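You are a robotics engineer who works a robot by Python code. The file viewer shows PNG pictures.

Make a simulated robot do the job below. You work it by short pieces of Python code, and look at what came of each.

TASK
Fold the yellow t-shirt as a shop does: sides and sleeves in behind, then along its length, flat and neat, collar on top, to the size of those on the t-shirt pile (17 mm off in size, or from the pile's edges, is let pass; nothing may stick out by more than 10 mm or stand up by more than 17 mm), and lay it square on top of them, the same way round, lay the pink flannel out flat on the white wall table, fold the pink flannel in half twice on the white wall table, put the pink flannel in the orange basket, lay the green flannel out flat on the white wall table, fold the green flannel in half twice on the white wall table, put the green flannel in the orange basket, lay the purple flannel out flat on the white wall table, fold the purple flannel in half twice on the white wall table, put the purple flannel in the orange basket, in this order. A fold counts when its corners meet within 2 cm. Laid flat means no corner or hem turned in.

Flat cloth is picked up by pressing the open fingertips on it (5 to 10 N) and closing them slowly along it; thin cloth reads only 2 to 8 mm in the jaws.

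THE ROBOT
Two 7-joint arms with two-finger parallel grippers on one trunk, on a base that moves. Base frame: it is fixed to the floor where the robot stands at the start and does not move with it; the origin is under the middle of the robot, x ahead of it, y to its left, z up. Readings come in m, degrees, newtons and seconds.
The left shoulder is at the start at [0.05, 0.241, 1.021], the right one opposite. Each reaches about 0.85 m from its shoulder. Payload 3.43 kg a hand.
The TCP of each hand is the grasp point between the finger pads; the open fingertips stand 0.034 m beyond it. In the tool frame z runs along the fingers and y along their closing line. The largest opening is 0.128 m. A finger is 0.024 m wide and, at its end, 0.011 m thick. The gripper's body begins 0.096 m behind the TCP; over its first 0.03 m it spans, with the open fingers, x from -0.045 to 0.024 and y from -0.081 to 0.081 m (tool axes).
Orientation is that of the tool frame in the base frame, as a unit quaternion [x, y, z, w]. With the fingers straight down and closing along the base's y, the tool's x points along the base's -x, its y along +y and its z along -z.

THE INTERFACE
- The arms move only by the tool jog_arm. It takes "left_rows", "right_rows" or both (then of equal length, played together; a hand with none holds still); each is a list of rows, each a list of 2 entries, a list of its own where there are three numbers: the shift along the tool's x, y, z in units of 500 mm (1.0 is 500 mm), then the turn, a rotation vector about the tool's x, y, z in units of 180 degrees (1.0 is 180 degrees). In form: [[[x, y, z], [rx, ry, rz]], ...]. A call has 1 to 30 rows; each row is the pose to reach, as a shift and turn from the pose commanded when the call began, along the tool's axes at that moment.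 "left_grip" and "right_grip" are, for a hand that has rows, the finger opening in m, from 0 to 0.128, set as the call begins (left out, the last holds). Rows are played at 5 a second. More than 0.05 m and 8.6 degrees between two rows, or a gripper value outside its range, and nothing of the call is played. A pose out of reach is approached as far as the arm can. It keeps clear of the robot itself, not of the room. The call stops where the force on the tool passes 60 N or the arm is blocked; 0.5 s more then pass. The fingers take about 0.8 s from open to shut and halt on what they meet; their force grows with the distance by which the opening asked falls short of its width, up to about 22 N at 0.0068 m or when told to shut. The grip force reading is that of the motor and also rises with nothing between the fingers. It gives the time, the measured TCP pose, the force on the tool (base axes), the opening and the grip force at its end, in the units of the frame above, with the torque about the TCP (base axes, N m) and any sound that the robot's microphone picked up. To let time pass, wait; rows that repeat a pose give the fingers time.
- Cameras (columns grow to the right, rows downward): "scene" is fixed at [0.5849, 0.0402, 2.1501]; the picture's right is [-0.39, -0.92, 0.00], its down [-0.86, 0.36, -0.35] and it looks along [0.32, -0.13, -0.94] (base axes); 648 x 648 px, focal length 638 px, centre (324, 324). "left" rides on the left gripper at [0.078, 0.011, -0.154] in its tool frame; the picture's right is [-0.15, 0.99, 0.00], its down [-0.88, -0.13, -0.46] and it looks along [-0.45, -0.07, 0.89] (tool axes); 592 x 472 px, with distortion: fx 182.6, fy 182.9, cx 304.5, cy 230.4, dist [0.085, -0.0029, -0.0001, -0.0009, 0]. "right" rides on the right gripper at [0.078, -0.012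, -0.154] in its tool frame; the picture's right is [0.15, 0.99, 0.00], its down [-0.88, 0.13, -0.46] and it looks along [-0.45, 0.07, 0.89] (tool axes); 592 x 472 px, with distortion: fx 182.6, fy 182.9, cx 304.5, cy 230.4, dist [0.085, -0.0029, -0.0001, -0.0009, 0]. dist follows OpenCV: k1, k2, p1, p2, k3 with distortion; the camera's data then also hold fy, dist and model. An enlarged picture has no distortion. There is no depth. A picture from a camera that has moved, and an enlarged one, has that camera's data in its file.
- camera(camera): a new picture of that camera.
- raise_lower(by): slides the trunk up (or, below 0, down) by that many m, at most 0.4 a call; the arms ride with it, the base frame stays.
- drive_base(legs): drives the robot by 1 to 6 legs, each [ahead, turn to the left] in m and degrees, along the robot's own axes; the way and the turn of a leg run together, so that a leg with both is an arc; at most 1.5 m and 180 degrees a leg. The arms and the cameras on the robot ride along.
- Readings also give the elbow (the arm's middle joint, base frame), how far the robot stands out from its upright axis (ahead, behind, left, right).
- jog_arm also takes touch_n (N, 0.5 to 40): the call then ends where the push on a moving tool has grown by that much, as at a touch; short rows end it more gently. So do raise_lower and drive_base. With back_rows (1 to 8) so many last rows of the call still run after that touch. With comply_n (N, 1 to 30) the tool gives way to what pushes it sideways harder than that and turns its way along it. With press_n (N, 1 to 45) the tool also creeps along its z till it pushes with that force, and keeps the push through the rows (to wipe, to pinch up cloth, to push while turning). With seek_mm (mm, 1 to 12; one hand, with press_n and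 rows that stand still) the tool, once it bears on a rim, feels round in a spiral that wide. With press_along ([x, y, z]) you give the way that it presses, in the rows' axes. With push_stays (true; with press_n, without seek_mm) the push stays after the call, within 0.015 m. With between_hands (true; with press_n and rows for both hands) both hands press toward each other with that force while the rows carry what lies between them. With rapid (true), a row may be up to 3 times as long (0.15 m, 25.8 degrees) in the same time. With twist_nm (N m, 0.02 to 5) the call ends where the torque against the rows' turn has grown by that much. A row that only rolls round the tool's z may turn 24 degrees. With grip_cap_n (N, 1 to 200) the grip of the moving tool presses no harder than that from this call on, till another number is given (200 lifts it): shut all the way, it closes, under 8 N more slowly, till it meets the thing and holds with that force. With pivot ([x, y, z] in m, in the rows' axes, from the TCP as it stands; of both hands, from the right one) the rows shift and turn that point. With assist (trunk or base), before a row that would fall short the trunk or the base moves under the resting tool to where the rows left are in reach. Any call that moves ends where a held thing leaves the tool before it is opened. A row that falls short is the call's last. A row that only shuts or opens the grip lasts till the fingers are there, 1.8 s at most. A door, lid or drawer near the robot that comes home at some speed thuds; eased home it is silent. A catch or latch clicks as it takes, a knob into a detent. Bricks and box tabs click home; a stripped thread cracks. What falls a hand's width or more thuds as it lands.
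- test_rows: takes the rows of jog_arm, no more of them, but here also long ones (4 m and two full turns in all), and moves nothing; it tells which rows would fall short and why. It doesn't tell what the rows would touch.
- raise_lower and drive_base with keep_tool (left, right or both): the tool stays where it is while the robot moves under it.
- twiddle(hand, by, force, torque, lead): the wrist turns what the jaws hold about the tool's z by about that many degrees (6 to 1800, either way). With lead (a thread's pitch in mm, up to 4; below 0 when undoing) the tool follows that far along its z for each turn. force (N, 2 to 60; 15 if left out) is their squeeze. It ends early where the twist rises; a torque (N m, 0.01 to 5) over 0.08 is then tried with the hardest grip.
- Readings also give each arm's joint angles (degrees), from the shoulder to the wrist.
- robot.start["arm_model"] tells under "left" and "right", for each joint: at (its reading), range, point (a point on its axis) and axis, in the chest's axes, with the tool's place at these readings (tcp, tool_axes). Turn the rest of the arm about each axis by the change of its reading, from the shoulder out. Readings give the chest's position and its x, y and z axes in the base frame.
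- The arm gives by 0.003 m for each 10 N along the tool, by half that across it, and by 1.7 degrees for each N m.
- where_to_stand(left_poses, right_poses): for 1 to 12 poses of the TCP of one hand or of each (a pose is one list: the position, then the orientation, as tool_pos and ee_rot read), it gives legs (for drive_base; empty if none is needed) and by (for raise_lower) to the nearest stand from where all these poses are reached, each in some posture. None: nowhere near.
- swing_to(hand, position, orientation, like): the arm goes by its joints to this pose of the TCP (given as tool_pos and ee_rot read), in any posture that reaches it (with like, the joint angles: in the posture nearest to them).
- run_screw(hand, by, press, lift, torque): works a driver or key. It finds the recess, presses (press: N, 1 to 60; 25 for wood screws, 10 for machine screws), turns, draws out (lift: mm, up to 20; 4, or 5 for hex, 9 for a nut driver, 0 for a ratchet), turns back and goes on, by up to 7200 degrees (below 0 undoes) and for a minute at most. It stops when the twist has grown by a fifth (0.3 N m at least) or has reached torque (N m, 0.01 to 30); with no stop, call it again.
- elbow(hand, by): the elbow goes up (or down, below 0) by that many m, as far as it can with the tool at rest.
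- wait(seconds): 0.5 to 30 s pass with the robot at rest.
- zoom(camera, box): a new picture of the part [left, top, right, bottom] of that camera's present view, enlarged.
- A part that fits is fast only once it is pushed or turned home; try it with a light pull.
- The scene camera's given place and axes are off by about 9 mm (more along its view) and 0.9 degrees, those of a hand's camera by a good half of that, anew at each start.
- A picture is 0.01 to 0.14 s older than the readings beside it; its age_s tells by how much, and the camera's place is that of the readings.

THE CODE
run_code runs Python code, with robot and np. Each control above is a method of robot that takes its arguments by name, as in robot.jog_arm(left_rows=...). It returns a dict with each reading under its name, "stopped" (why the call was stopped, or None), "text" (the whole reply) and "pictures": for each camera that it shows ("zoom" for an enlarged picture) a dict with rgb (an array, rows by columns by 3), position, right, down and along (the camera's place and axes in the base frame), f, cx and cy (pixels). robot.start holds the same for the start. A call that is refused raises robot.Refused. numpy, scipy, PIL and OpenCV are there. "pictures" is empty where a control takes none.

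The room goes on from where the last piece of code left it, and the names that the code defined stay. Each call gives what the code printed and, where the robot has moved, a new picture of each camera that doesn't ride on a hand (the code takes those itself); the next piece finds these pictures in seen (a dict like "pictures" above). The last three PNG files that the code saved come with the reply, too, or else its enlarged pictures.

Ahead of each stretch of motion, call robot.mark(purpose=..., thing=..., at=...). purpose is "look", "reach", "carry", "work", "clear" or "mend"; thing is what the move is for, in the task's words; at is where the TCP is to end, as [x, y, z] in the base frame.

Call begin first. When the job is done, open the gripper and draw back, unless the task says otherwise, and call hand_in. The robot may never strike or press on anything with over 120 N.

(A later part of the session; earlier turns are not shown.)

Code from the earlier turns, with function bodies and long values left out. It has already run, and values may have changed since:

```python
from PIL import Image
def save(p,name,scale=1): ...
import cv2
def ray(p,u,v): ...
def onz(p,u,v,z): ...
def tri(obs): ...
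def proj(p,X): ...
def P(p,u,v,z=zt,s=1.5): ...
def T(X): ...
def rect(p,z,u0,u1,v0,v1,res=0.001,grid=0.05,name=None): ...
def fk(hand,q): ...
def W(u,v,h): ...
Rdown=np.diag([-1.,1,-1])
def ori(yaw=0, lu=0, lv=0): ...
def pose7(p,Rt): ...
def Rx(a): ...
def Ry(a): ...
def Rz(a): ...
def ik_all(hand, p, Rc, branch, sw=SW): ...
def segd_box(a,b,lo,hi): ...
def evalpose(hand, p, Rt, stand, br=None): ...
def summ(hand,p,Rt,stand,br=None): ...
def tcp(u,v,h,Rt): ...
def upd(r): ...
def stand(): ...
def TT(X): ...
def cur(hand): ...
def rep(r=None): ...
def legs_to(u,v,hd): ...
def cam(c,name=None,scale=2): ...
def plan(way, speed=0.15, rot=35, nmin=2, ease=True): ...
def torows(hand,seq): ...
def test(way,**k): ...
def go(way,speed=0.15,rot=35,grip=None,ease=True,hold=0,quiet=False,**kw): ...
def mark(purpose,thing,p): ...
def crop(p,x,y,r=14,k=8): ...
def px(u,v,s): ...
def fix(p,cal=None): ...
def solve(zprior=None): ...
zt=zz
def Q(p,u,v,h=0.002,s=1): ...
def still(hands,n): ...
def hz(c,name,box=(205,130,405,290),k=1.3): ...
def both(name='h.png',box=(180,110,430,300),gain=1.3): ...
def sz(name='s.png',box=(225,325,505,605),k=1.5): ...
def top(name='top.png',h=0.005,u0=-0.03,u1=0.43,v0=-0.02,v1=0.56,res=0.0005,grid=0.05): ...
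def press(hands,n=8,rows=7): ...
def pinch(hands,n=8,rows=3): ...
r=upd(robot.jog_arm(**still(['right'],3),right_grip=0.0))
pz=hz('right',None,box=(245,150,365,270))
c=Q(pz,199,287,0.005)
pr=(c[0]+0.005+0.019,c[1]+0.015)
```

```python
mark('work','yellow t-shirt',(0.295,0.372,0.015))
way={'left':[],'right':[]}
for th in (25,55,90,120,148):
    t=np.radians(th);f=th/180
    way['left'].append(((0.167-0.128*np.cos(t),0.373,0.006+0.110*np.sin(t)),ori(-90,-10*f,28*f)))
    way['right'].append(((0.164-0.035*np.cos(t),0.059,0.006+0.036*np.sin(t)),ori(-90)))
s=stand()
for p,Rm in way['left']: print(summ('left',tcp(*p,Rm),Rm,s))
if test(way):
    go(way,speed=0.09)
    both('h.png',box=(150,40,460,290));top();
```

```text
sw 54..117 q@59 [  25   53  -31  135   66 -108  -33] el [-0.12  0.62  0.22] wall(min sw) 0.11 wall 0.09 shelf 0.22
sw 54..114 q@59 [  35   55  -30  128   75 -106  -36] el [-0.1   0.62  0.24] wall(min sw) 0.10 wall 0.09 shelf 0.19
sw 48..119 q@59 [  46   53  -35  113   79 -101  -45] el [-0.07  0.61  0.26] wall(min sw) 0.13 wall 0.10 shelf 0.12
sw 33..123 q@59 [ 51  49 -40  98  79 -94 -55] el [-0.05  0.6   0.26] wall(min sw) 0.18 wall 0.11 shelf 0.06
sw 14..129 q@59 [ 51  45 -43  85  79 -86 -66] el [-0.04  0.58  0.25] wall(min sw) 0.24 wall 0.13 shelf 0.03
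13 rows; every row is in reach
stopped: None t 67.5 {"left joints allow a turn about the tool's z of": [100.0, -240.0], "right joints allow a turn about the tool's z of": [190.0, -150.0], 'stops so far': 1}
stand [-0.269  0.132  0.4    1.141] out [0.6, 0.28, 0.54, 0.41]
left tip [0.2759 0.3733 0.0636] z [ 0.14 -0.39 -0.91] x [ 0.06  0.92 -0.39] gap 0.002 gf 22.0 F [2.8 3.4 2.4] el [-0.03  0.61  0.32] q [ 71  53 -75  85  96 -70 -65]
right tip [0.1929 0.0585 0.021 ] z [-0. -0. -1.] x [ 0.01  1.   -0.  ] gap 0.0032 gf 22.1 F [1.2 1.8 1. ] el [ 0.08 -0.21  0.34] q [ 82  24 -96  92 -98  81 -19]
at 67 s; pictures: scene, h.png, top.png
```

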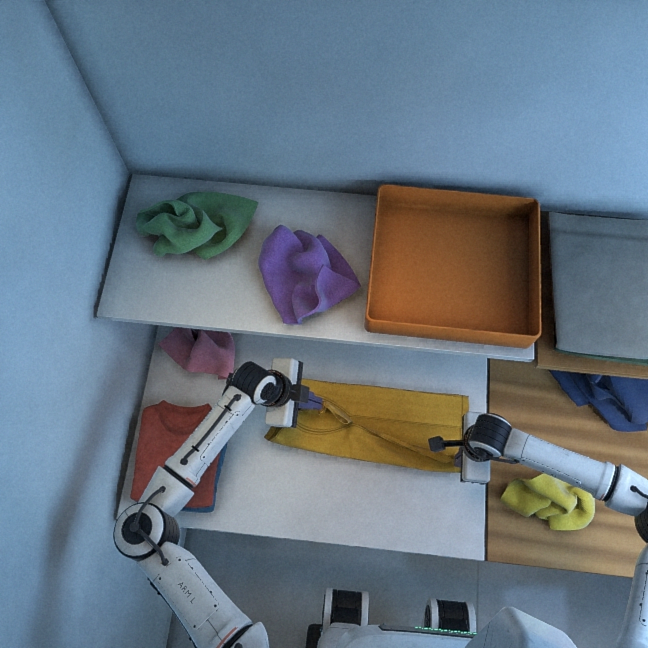

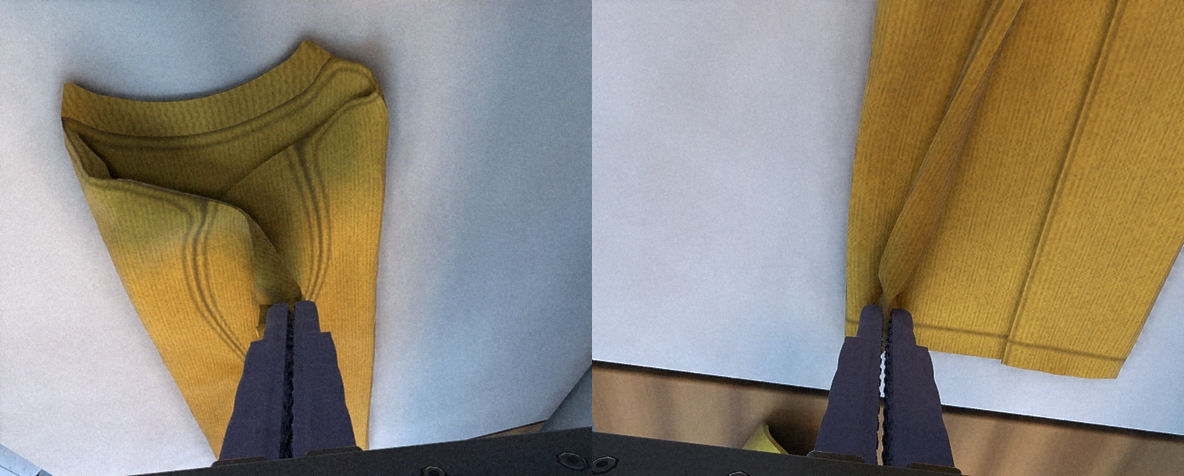

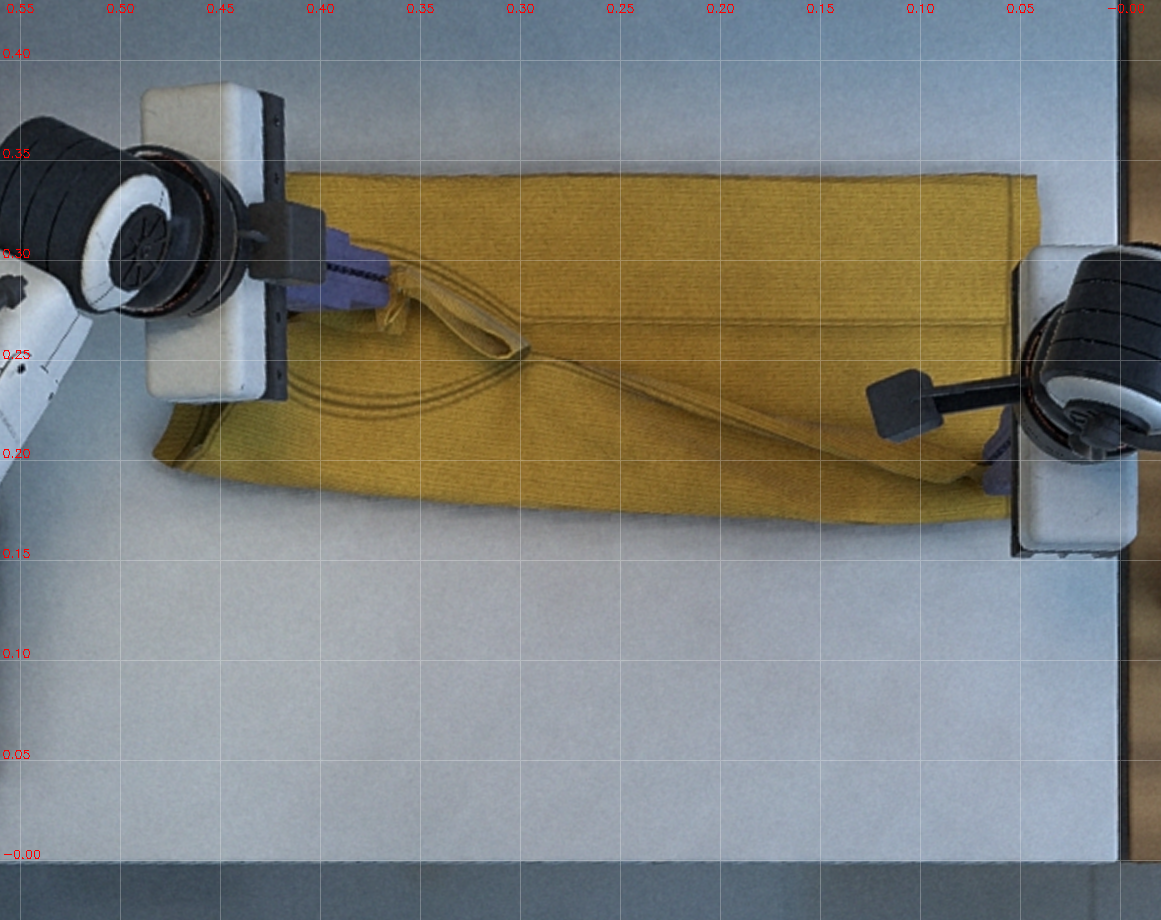

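```python
go({'left':[((0.283,0.375,0.035),ori(-90,-9,25)),((0.286,0.376,0.016),ori(-90,-9,26))],'right':[((0.194,0.059,0.017),ori(-90)),((0.194,0.059,0.013),ori(-90))]},speed=0.05)
a,b=both('h.png',box=(150,40,460,290));top();
rect(fix(a),zt+0.012,0.12,0.40,0.28,0.54,0.0004,grid=0.02,name='a.png');
```

```text
stopped: None t 69.2 {"left joints allow a turn about the tool's z of": [90.0, -250.0], "right joints allow a turn about the tool's z of": [190.0, -150.0], 'stops so far': 1}
stand [-0.269  0.132  0.4    1.143] out [0.6, 0.28, 0.53, 0.41]
left tip [0.2853 0.3755 0.017 ] z [ 0.13 -0.44 -0.89] x [ 0.07  0.9  -0.44] gap 0.002 gf 21.9 F [3.1 2.6 4.8] el [-0.03  0.6   0.3 ] q [ 65  50 -75  77  98 -65 -74]
right tip [0.1945 0.0584 0.0141] z [-0. -0. -1.] x [-0.  1. -0.] gap 0.0032 gf 22.1 F [ 0.4 -0.1  3.1] el [ 0.07 -0.21  0.34] q [ 81  24 -97  92 -98  80 -20]
at 70 s; pictures: scene, h.png, top.png, a.png
```

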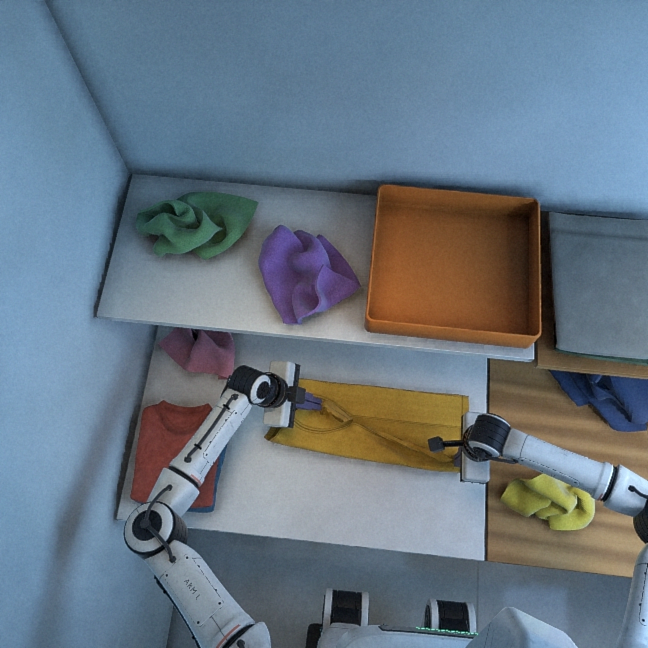

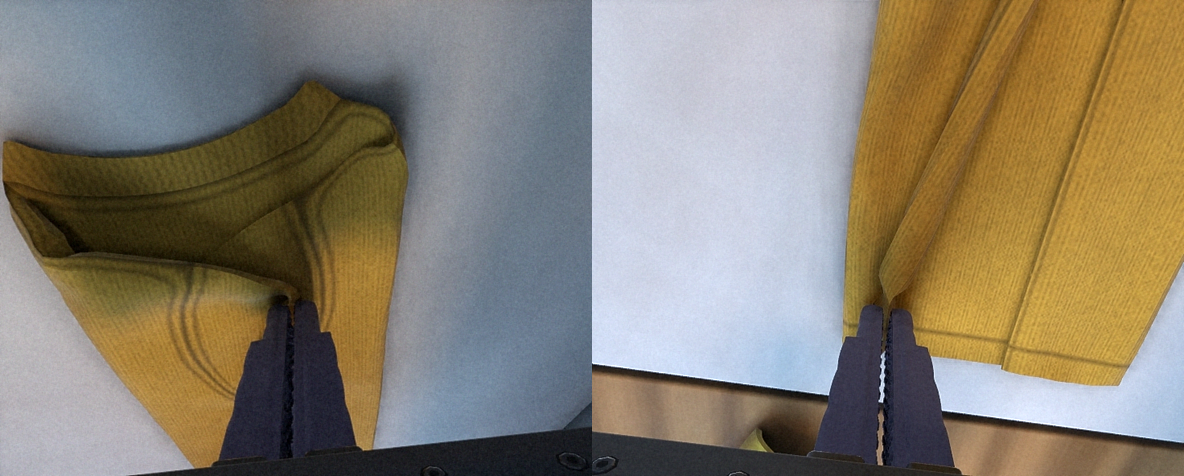

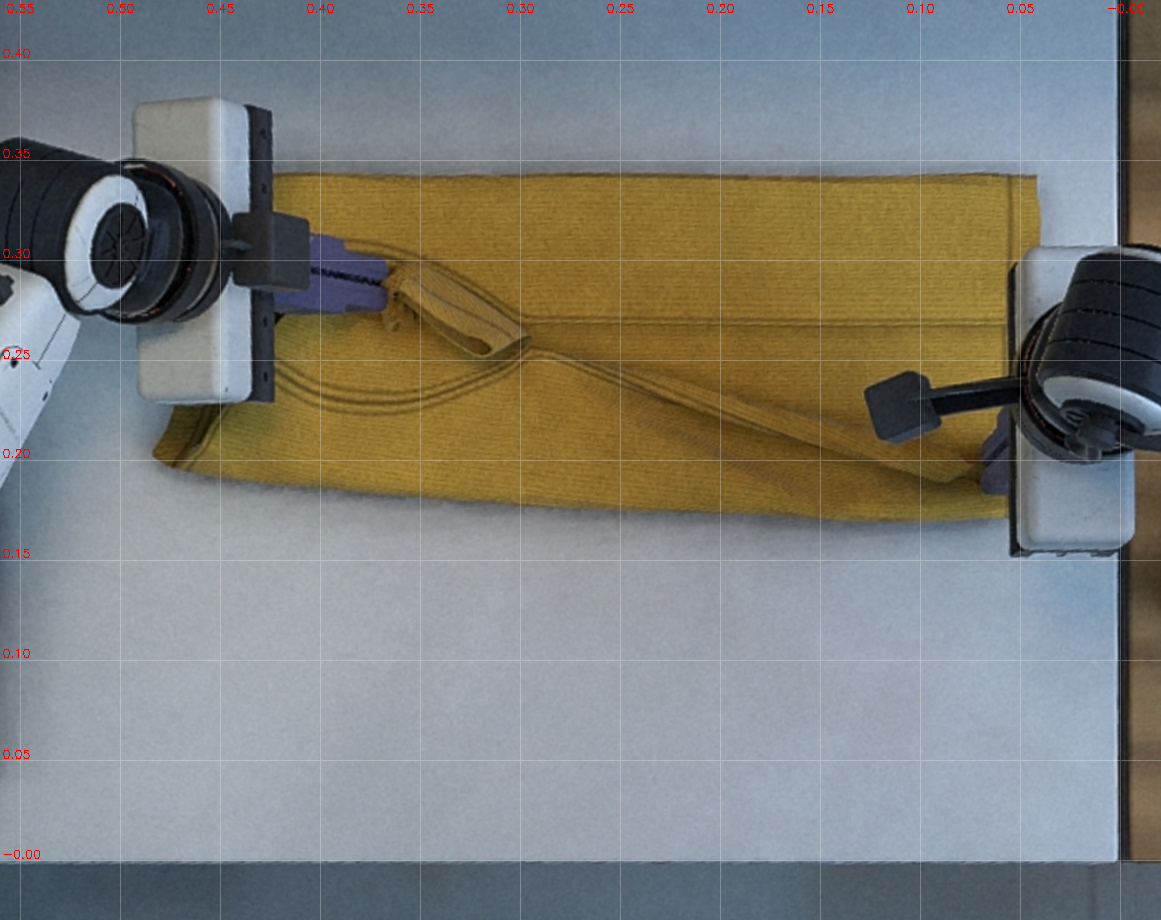

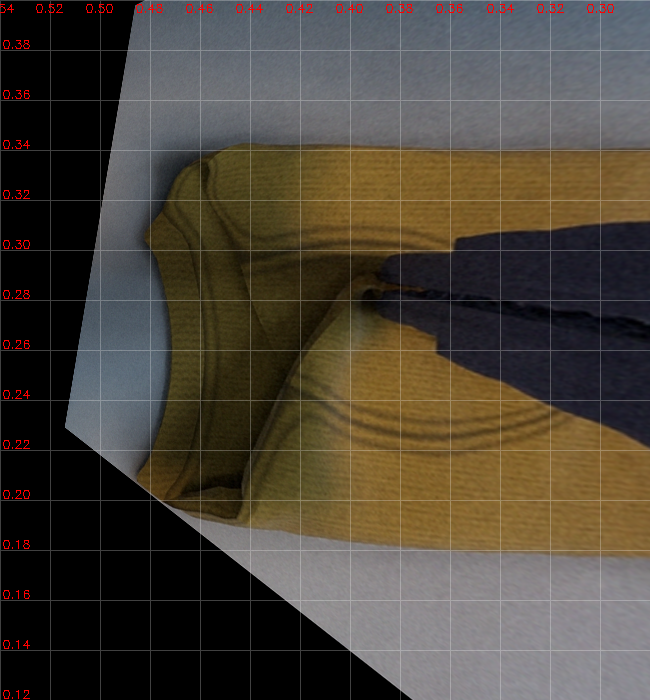

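```python
mark('mend','yellow t-shirt',(0.265,0.378,0.018))
go({'left':[((0.25,0.378,0.06),ori(-90,-6,20)),((0.20,0.380,0.09),ori(-90,-2,14)),((0.15,0.380,0.092),ori(-90,0,10))],
    'right':[((0.191,0.059,0.02),ori(-90)),((0.18,0.059,0.028),ori(-90)),((0.17,0.059,0.03),ori(-90))]},speed=0.09)
a,b=both('h0.png',box=(150,40,460,290))
go({'left':[((0.195,0.382,0.07),ori(-90,-2,14)),((0.235,0.383,0.04),ori(-90,-5,18)),((0.262,0.383,0.022),ori(-90,-7,22))],
    'right':[((0.179,0.059,0.024),ori(-90)),((0.186,0.059,0.018),ori(-90)),((0.19,0.059,0.014),ori(-90))]},speed=0.06)
a,b=both('h.png',box=(120,20,460,290));top();
```

```text
stopped: None t 72.5 {"left joints allow a turn about the tool's z of": [130.0, -210.0], "right joints allow a turn about the tool's z of": [190.0, -150.0], 'stops so far': 1}
stand [-0.269  0.132  0.4    1.142] out [0.5, 0.28, 0.57, 0.42]
left tip [0.1507 0.3796 0.0906] z [ 0.   -0.17 -0.98] x [-0.01  0.98 -0.17] gap 0.002 gf 22.1 F [3.6 3.2 1.7] el [-0.06  0.64  0.35] q [ 77  62 -79 112  90 -84 -41]
right tip [0.1697 0.0592 0.0296] z [-0. -0. -1.] x [ 0.  1. -0.] gap 0.0032 gf 21.8 F [-0.9  1.6  0.7] el [ 0.07 -0.22  0.35] q [ 83  26 -96  98 -98  82 -15]
stopped: None t 75.7 {"left joints allow a turn about the tool's z of": [100.0, -240.0], "right joints allow a turn about the tool's z of": [190.0, -150.0], 'stops so far': 1}
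stand [-0.269  0.132  0.4    1.142] out [0.58, 0.28, 0.54, 0.41]
left tip [0.2614 0.3819 0.0219] z [ 0.11 -0.37 -0.92] x [ 0.05  0.93 -0.37] gap 0.002 gf 21.6 F [3.  2.8 2.7] el [-0.04  0.61  0.31] q [ 68  54 -78  84  95 -67 -66]
right tip [0.1901 0.0589 0.0142] z [-0.  0. -1.] x [0.01 1.   0.  ] gap 0.0032 gf 22.2 F [-1.4  1.9  1.5] el [ 0.07 -0.21  0.34] q [ 81  24 -97  93 -98  80 -19]
at 76 s; pictures: scene, h0.png, h.png, top.png
```

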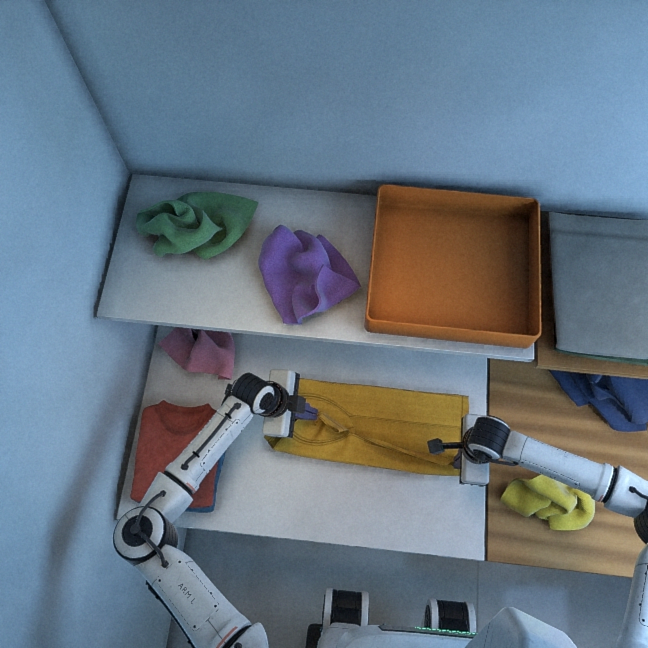

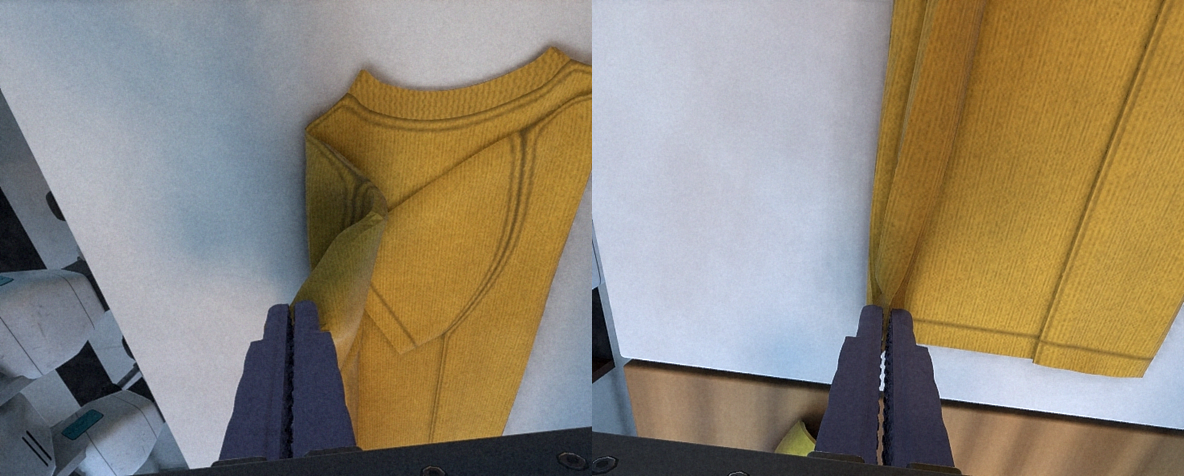

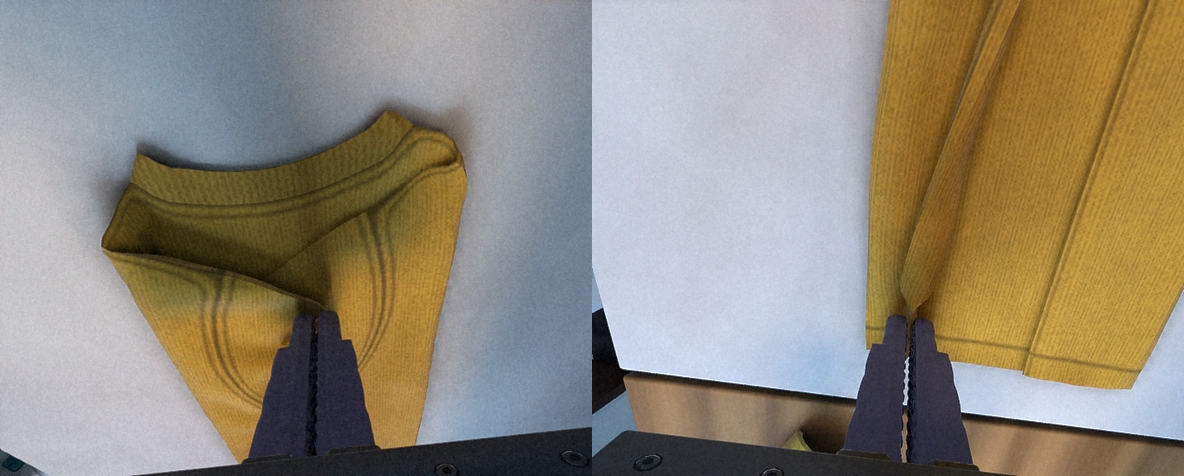

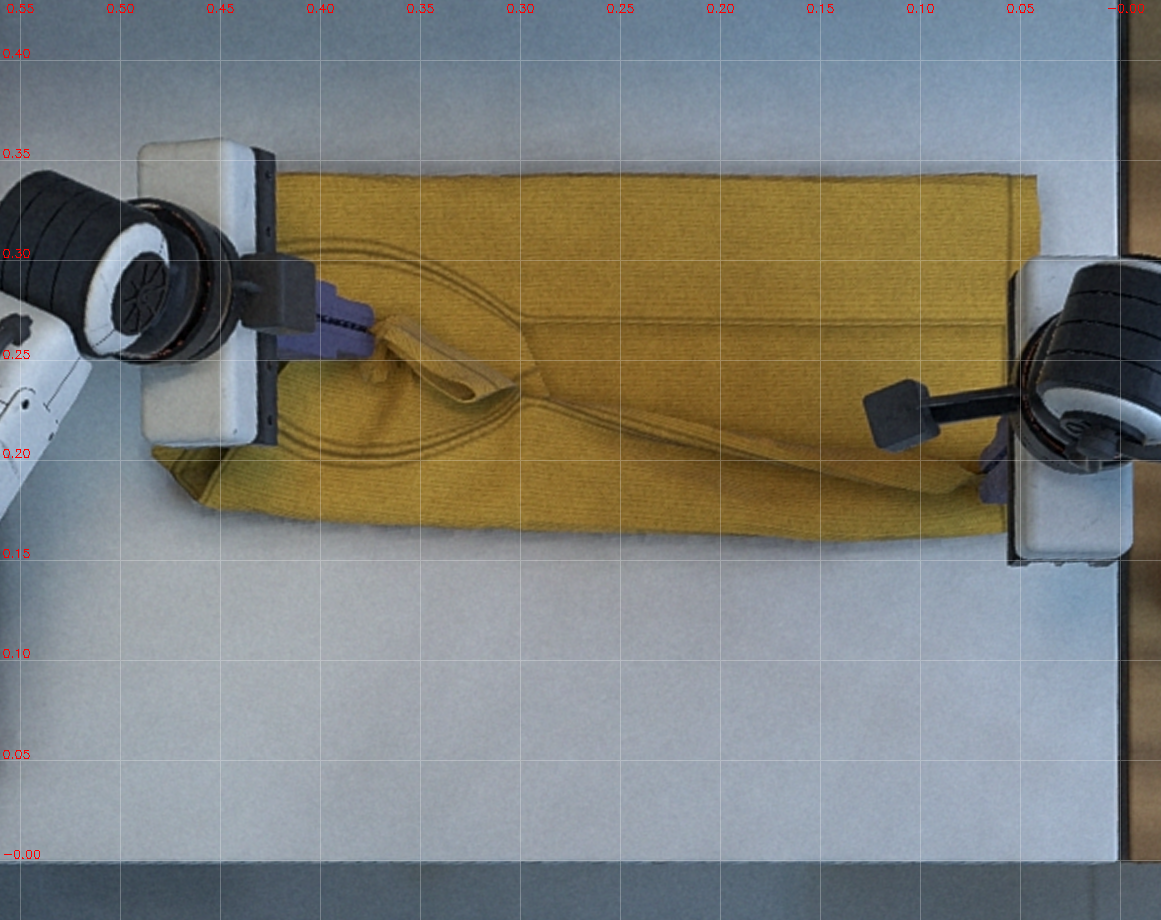

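```python
mark('work','yellow t-shirt',(0.197,0.058,0.014))
go({'left':[((0.264,0.383,0.020),ori(-90,-7,22))],'right':[((0.197,0.057,0.015),ori(-90))]},speed=0.03,quiet=True)
mark('clear','yellow t-shirt',(0.29,0.42,0.07))
go({'left':[((0.279,0.383,0.023),ori(-90,-7,22))],'right':[((0.212,0.057,0.018),ori(-90))]},speed=0.03,grip={'left':0.04,'right':0.04},hold=1,quiet=True)
both('h0.png',box=(150,40,460,290))
go({'left':[((0.283,0.39,0.05),ori(-90,-12,24)),((0.28,0.45,0.07),ori(-90,-14,24))],'right':[((0.214,0.056,0.045),ori(-90)),((0.20,0.05,0.07),ori(-90,0,-8))]},speed=0.08)
a,b=both('h.png',box=(120,20,460,290));top();
```

```text
stopped: None t 80.7 {"left joints allow a turn about the tool's z of": [90.0, -250.0], "right joints allow a turn about the tool's z of": [190.0, -140.0], 'stops so far': 1}
stand [-0.269  0.132  0.4    1.142] out [0.59, 0.28, 0.57, 0.45]
left tip [0.2797 0.4495 0.0697] z [ 0.21 -0.4  -0.89] x [ 0.1   0.91 -0.39] gap 0.04 gf 0.0 F [4.1 0.9 2.4] el [-0.07  0.64  0.33] q [ 68  61 -72  82  99 -68 -78]
right tip [0.2003 0.0499 0.0701] z [ 0.    0.14 -0.99] x [0.01 0.99 0.14] gap 0.0403 gf 0.0 F [-0.9  1.3  0.7] el [ 0.06 -0.25  0.35] q [ 84  32 -90  97 -92  80 -24]
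at 81 s; pictures: scene, h0.png, h.png, top.png
```

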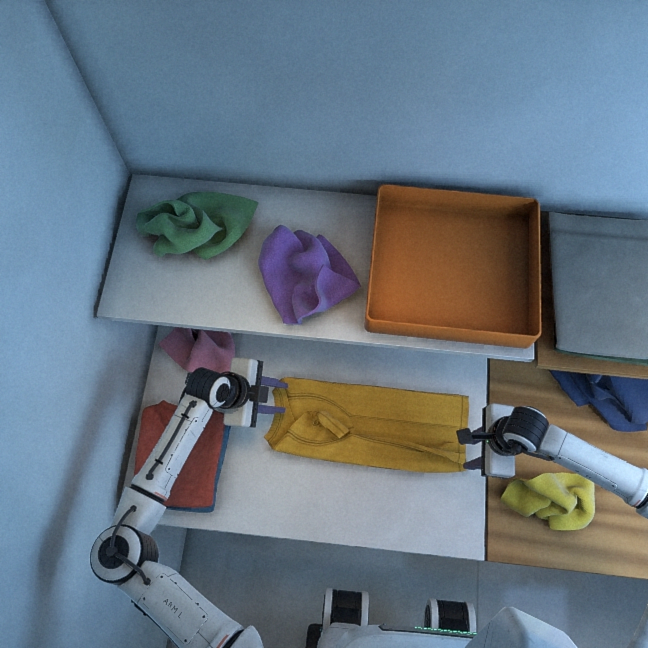

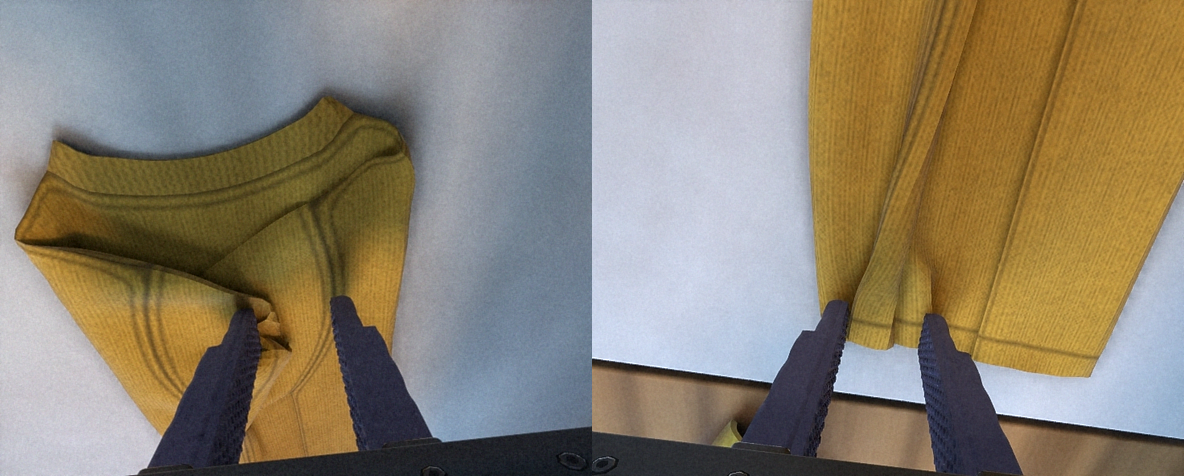

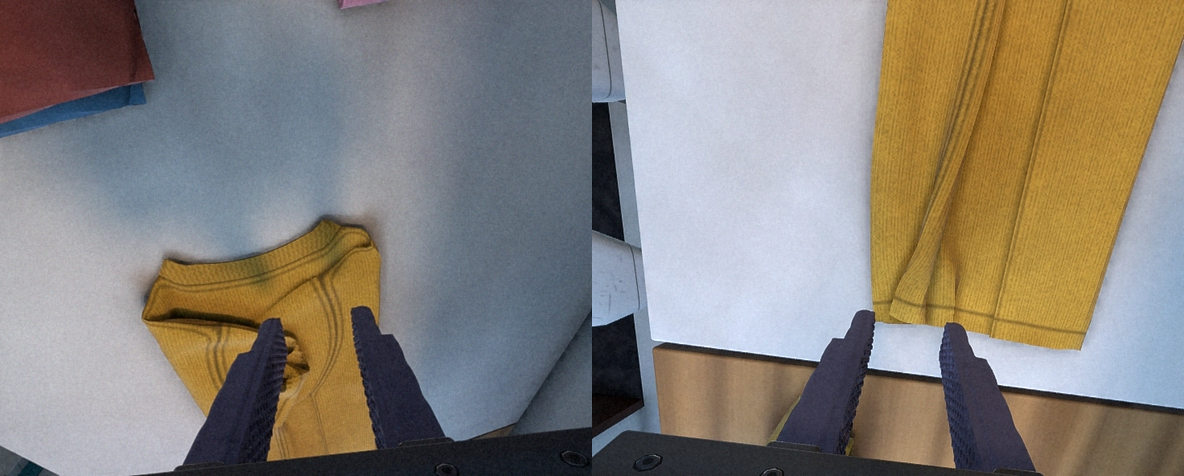

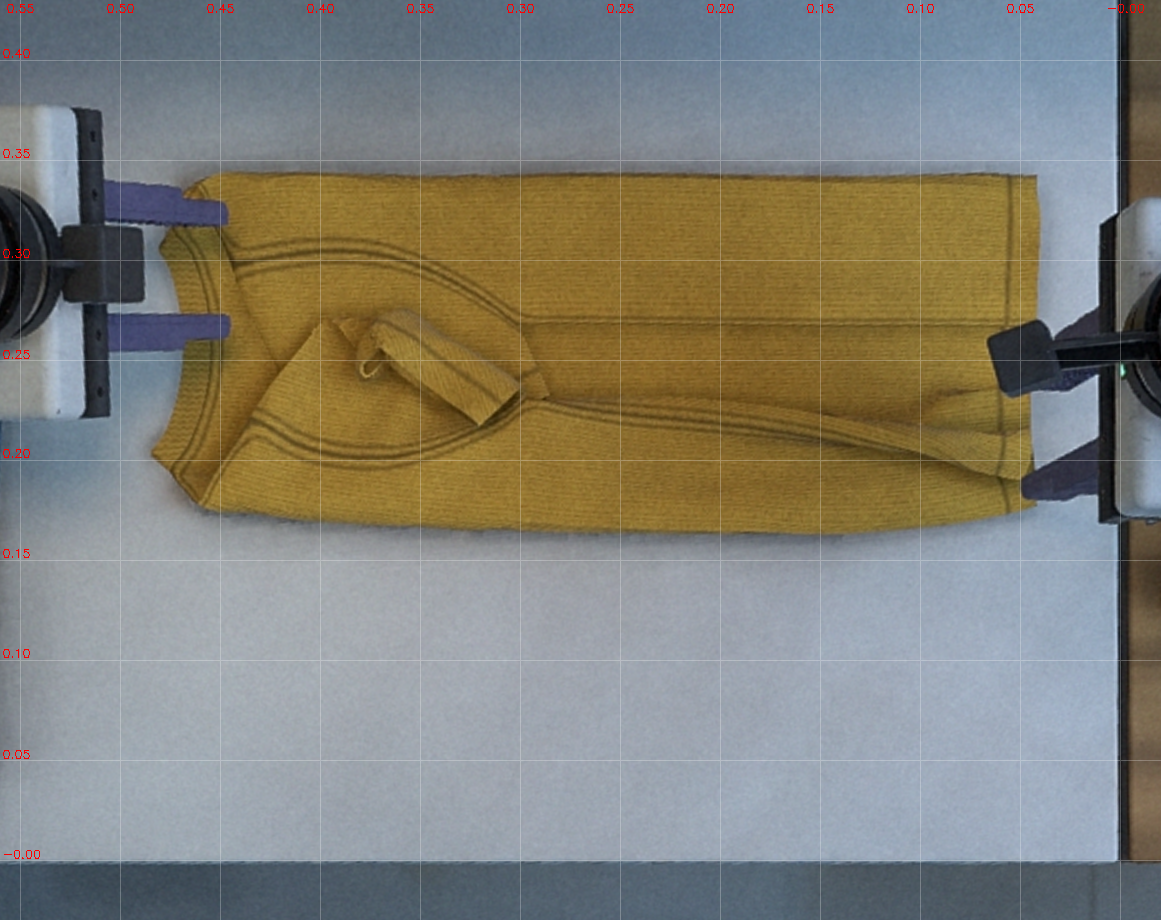

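```python
zz1=sz('s1.png',box=(262,375,372,485),k=1.5)
zz2=sz('s2.png',box=(365,385,485,505),k=1.5)
a=hz('left',None,box=(200,110,380,290));b=hz('right',None,box=(220,60,420,240))
im=np.hstack([cv2.resize(a['rgb'],(700,700),interpolation=cv2.INTER_CUBIC),cv2.resize(b['rgb'],(778,700),interpolation=cv2.INTER_CUBIC)]);Image.fromarray(np.clip(im*1.3,0,255).astype(np.uint8)).save('h.png')
print(a['rgb'].shape,b['rgb'].shape)
```

```text
(476, 592, 3) (476, 592, 3)
at 81 s; pictures: s1.png, s2.png, h.png
```

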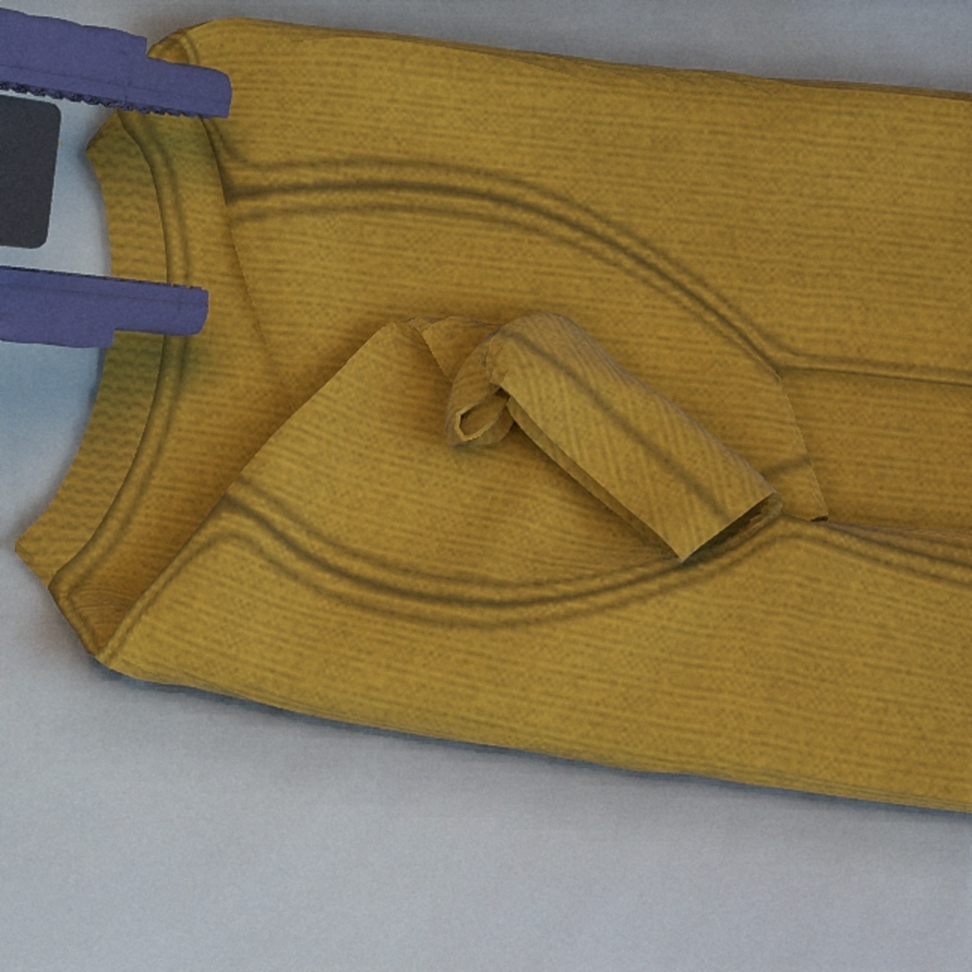

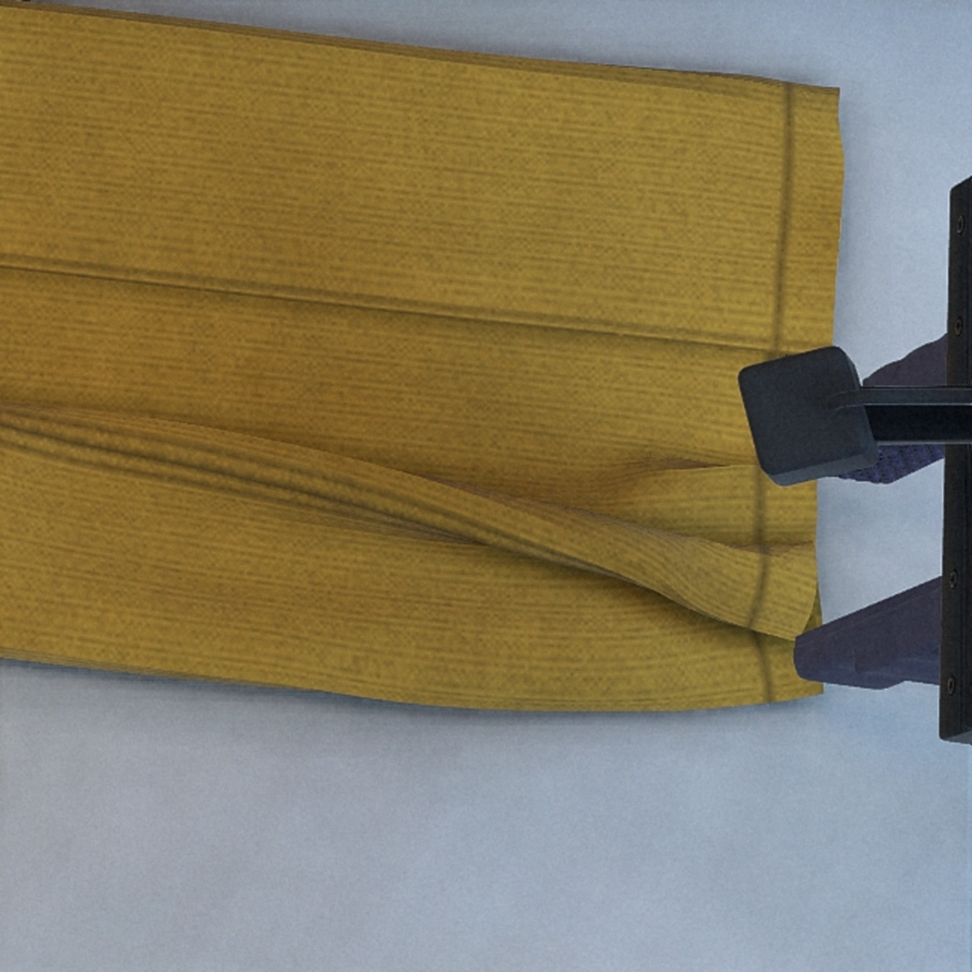

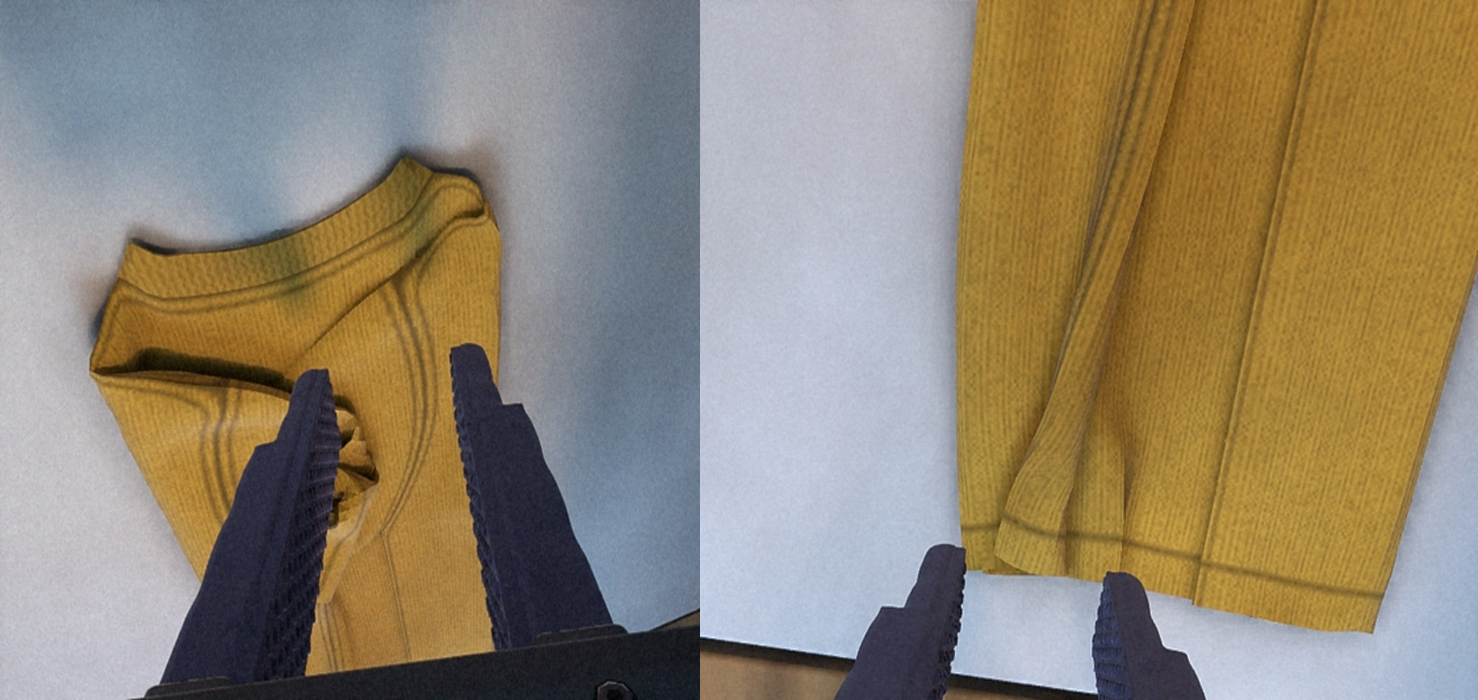

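```python
def pa(u,v): return (fix(a),(u+.5)*592/700-.5,(v+.5)*476/700-.5)
def pb(u,v): return (fix(b),(u-700+.5)*592/778-.5,(v+.5)*476/700-.5)
def ps(p,u,v,s=1.5): return (fix(p),)+px(u,v,s)
def T3(*o):
    X,e=tri(o);return np.round(TT(X),4),e
print('shoulder loop',T3(ps(zz1,100,655),pa(92,373)))
print('neck pt',T3(ps(zz1,50,587),pa(117,280)))
print('collar tip',T3(ps(zz1,15,547),pa(131,241)))
print('collar tip far',T3(ps(zz1,86,150),pa(406,157)))
print('seam top',T3(ps(zz1,232,490),pa(230,380)))
print('seam top far',T3(ps(zz1,230,197),pa(400,270)))
print('hem corner turned',T3(ps(zz2,798,640),pb(995,556)))
print('hem fold',T3(ps(zz2,823,693),pb(965,570)))
print('flap1 corner',T3(ps(zz2,840,88),pb(1372,631)))
print('hemline on turned',T3(ps(zz2,755,628),pb(1003,519)))
for n,(u,v) in dict(corner=(682,561),tip=(455,443),knot=(490,370),rollfar=(555,315),rollnear=(778,497),sleevetop=(400,322)).items(): print(n,Q(zz1,u,v,0.018,1.5))
```

```text
shoulder loop (array([0.1768, 0.4584, 0.0203]), [0.0004, 0.0004])
neck pt (array([0.1945, 0.4748, 0.004 ]), [0.0001, 0.0001])
collar tip (array([0.2041, 0.4847, 0.0028]), [0.0006, 0.0006])
collar tip far (array([0.3067, 0.4811, 0.0037]), [0.001, 0.001])
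seam top (array([0.221 , 0.4323, 0.015 ]), [0.0, 0.0])
seam top far (array([0.2986, 0.443 , 0.0043]), [0.0014, 0.0014])
hem corner turned (array([0.187 , 0.0525, 0.0245]), [0.0001, 0.0001])
hem fold (array([0.176 , 0.0434, 0.0123]), [0.0001, 0.0001])
flap1 corner (array([0.3429, 0.0418, 0.0045]), [0.0005, 0.0005])
hemline on turned (array([0.1884, 0.0649, 0.0279]), [0.0003, 0.0003])
corner [0.2146 0.3202 0.018 ]
tip [0.2377 0.3788 0.018 ]
knot [0.2568 0.3722 0.018 ]
rollfar [0.2723 0.3576 0.018 ]
rollnear [0.2328 0.2983 0.018 ]
sleevetop [0.2665 0.3958 0.018 ]
at 81 s; pictures: none, as the robot has not moved
```

```python
def o2(yaw=0,tilt=0,side=0):
    # yaw about vertical; tilt about the closing line (negative: top leans to the camera's side); side: lean about tool x (positive: top leans to +y of the yawed frame)
    return Rz(np.radians(yaw))@Rx(np.radians(-side))@Ry(np.radians(tilt))@Rdown
mark('mend','yellow t-shirt',(0.205,0.372,0.018))
way={'left':[((0.207,0.376,0.045),o2(-33,-12))],'right':[((0.168,0.082,0.045),o2(0,-8))]}
if test(way):
    go(way,speed=0.15,rot=40,grip={'left':0.03,'right':0.04})
    a,b=both('h.png',box=(200,110,410,280));zz1=sz('s1.png',box=(262,375,372,485),k=1.5)
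```

```text
16 rows; every row is in reach
stopped: None t 84.0 {"left joints allow a turn about the tool's z of": [190.0, -160.0], "right joints allow a turn about the tool's z of": [280.0, -80.0], 'stops so far': 1}
stand [-0.269  0.132  0.4    1.142] out [0.51, 0.28, 0.56, 0.4]
left tip [0.2078 0.3765 0.0445] z [ 0.18 -0.12 -0.98] x [-0.82  0.53 -0.21] gap 0.0301 gf 0.0 F [1.6 2.2 1.9] el [-0.05  0.62  0.33] q [ 71  57 -80 108  74 -75  18]
right tip [0.1674 0.0818 0.0443] z [ 0.14 -0.   -0.99] x [-0.99 -0.   -0.14] gap 0.0403 gf 0.1 F [0.  1.8 2.7] el [ 0.08 -0.21  0.37] q [  88   23 -101  106 -104   79  -94]
at 84 s; pictures: scene, h.png, s1.png
```

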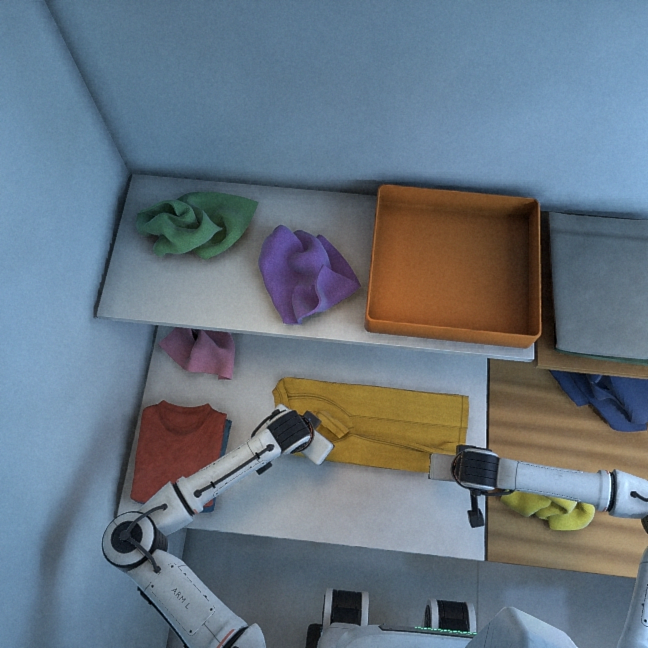

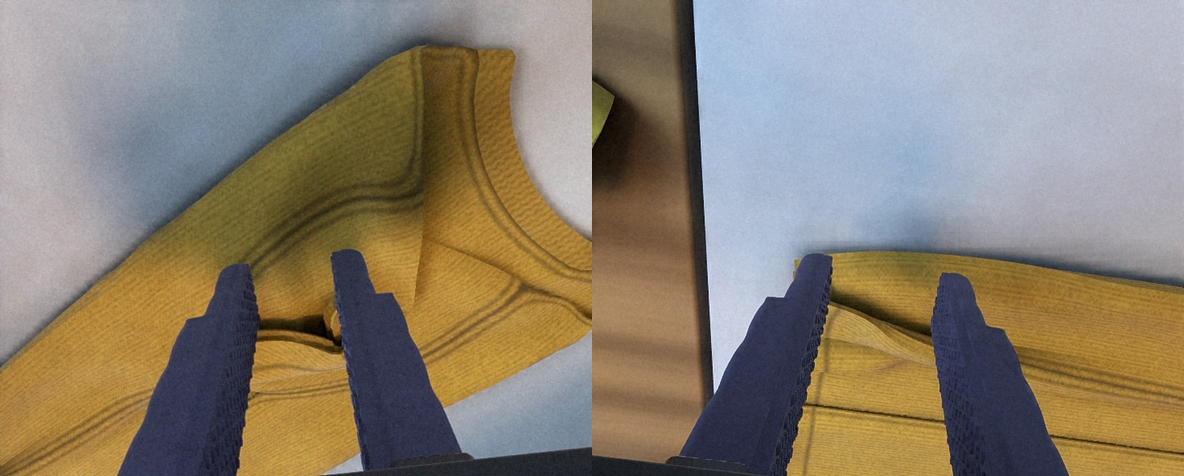

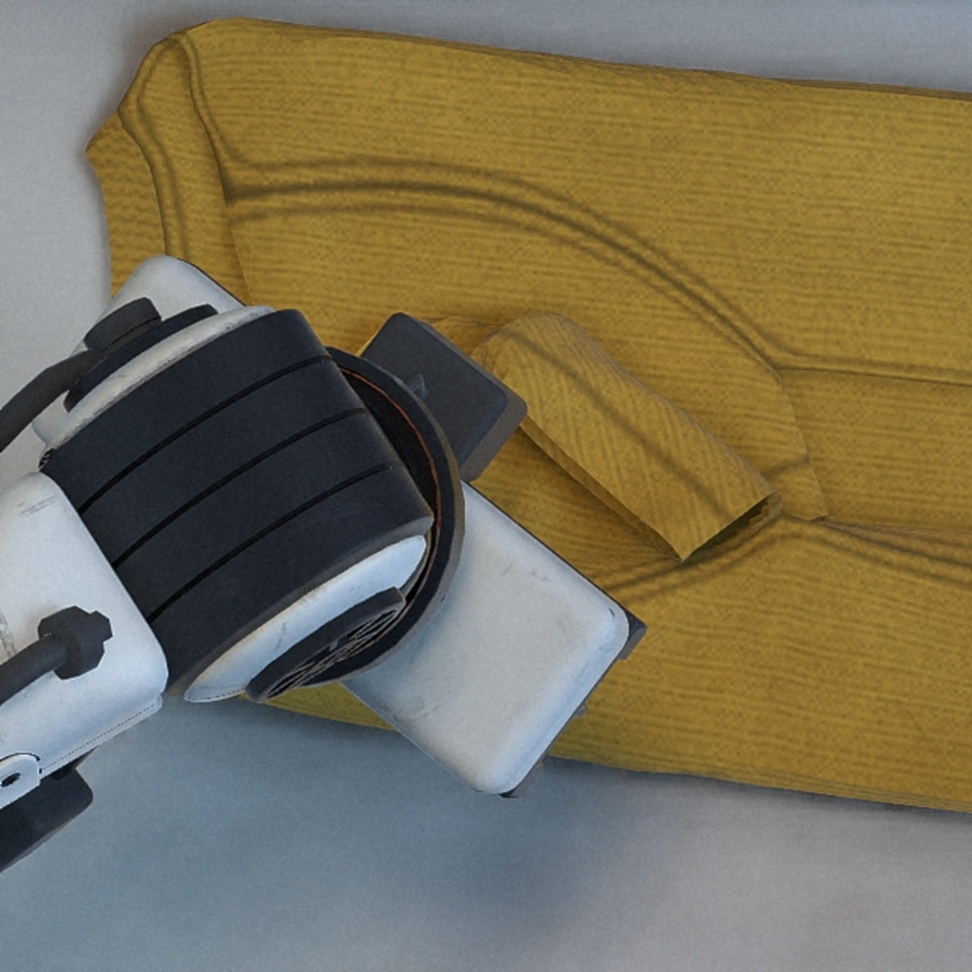

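```python
mark('mend','yellow t-shirt',(0.30,0.318,0.015))
d=np.array([0.84,-0.545,0]);p0=np.array([0.208,0.376,0.016])
way={'left':[(p0,o2(-33,-12)),(p0+0.025*d+[0,0,-0.001],o2(-33,-12)),(p0+0.06*d+[0,0,-0.002],o2(-33,-12)),(p0+0.105*d+[0,0,-0.002],o2(-33,-14))],
     'right':[((0.165,0.082,0.023),o2(0,-8)),((0.185,0.082,0.020),o2(0,-8)),((0.215,0.082,0.016),o2(0,-8)),((0.25,0.082,0.014),o2(0,-10))]}
if test(way):
    go(way,speed=[0.05,0.035,0.035,0.035])
    a,b=both('h.png',box=(180,60,430,260));top();
```

```text
7 rows; every row is in reach
stopped: None t 88.4 {"left joints allow a turn about the tool's z of": [180.0, -160.0], "right joints allow a turn about the tool's z of": [310.0, -60.0], 'stops so far': 1}
stand [-0.269  0.132  0.4    1.143] out [0.6, 0.28, 0.48, 0.38]
left tip [0.2961 0.3183 0.0147] z [ 0.2  -0.13 -0.97] x [-0.82  0.53 -0.24] gap 0.0301 gf 0.0 F [0.4 2.1 1.3] el [0.02 0.55 0.31] q [ 71  38 -82  85  72 -72  13]
right tip [0.2496 0.0823 0.0137] z [ 0.17  0.   -0.99] x [-0.99 -0.   -0.17] gap 0.0403 gf 0.0 F [0.  2.2 2.3] el [ 0.08 -0.18  0.35] q [  84   18 -101   86 -104   73 -108]
at 89 s; pictures: scene, h.png, top.png
```

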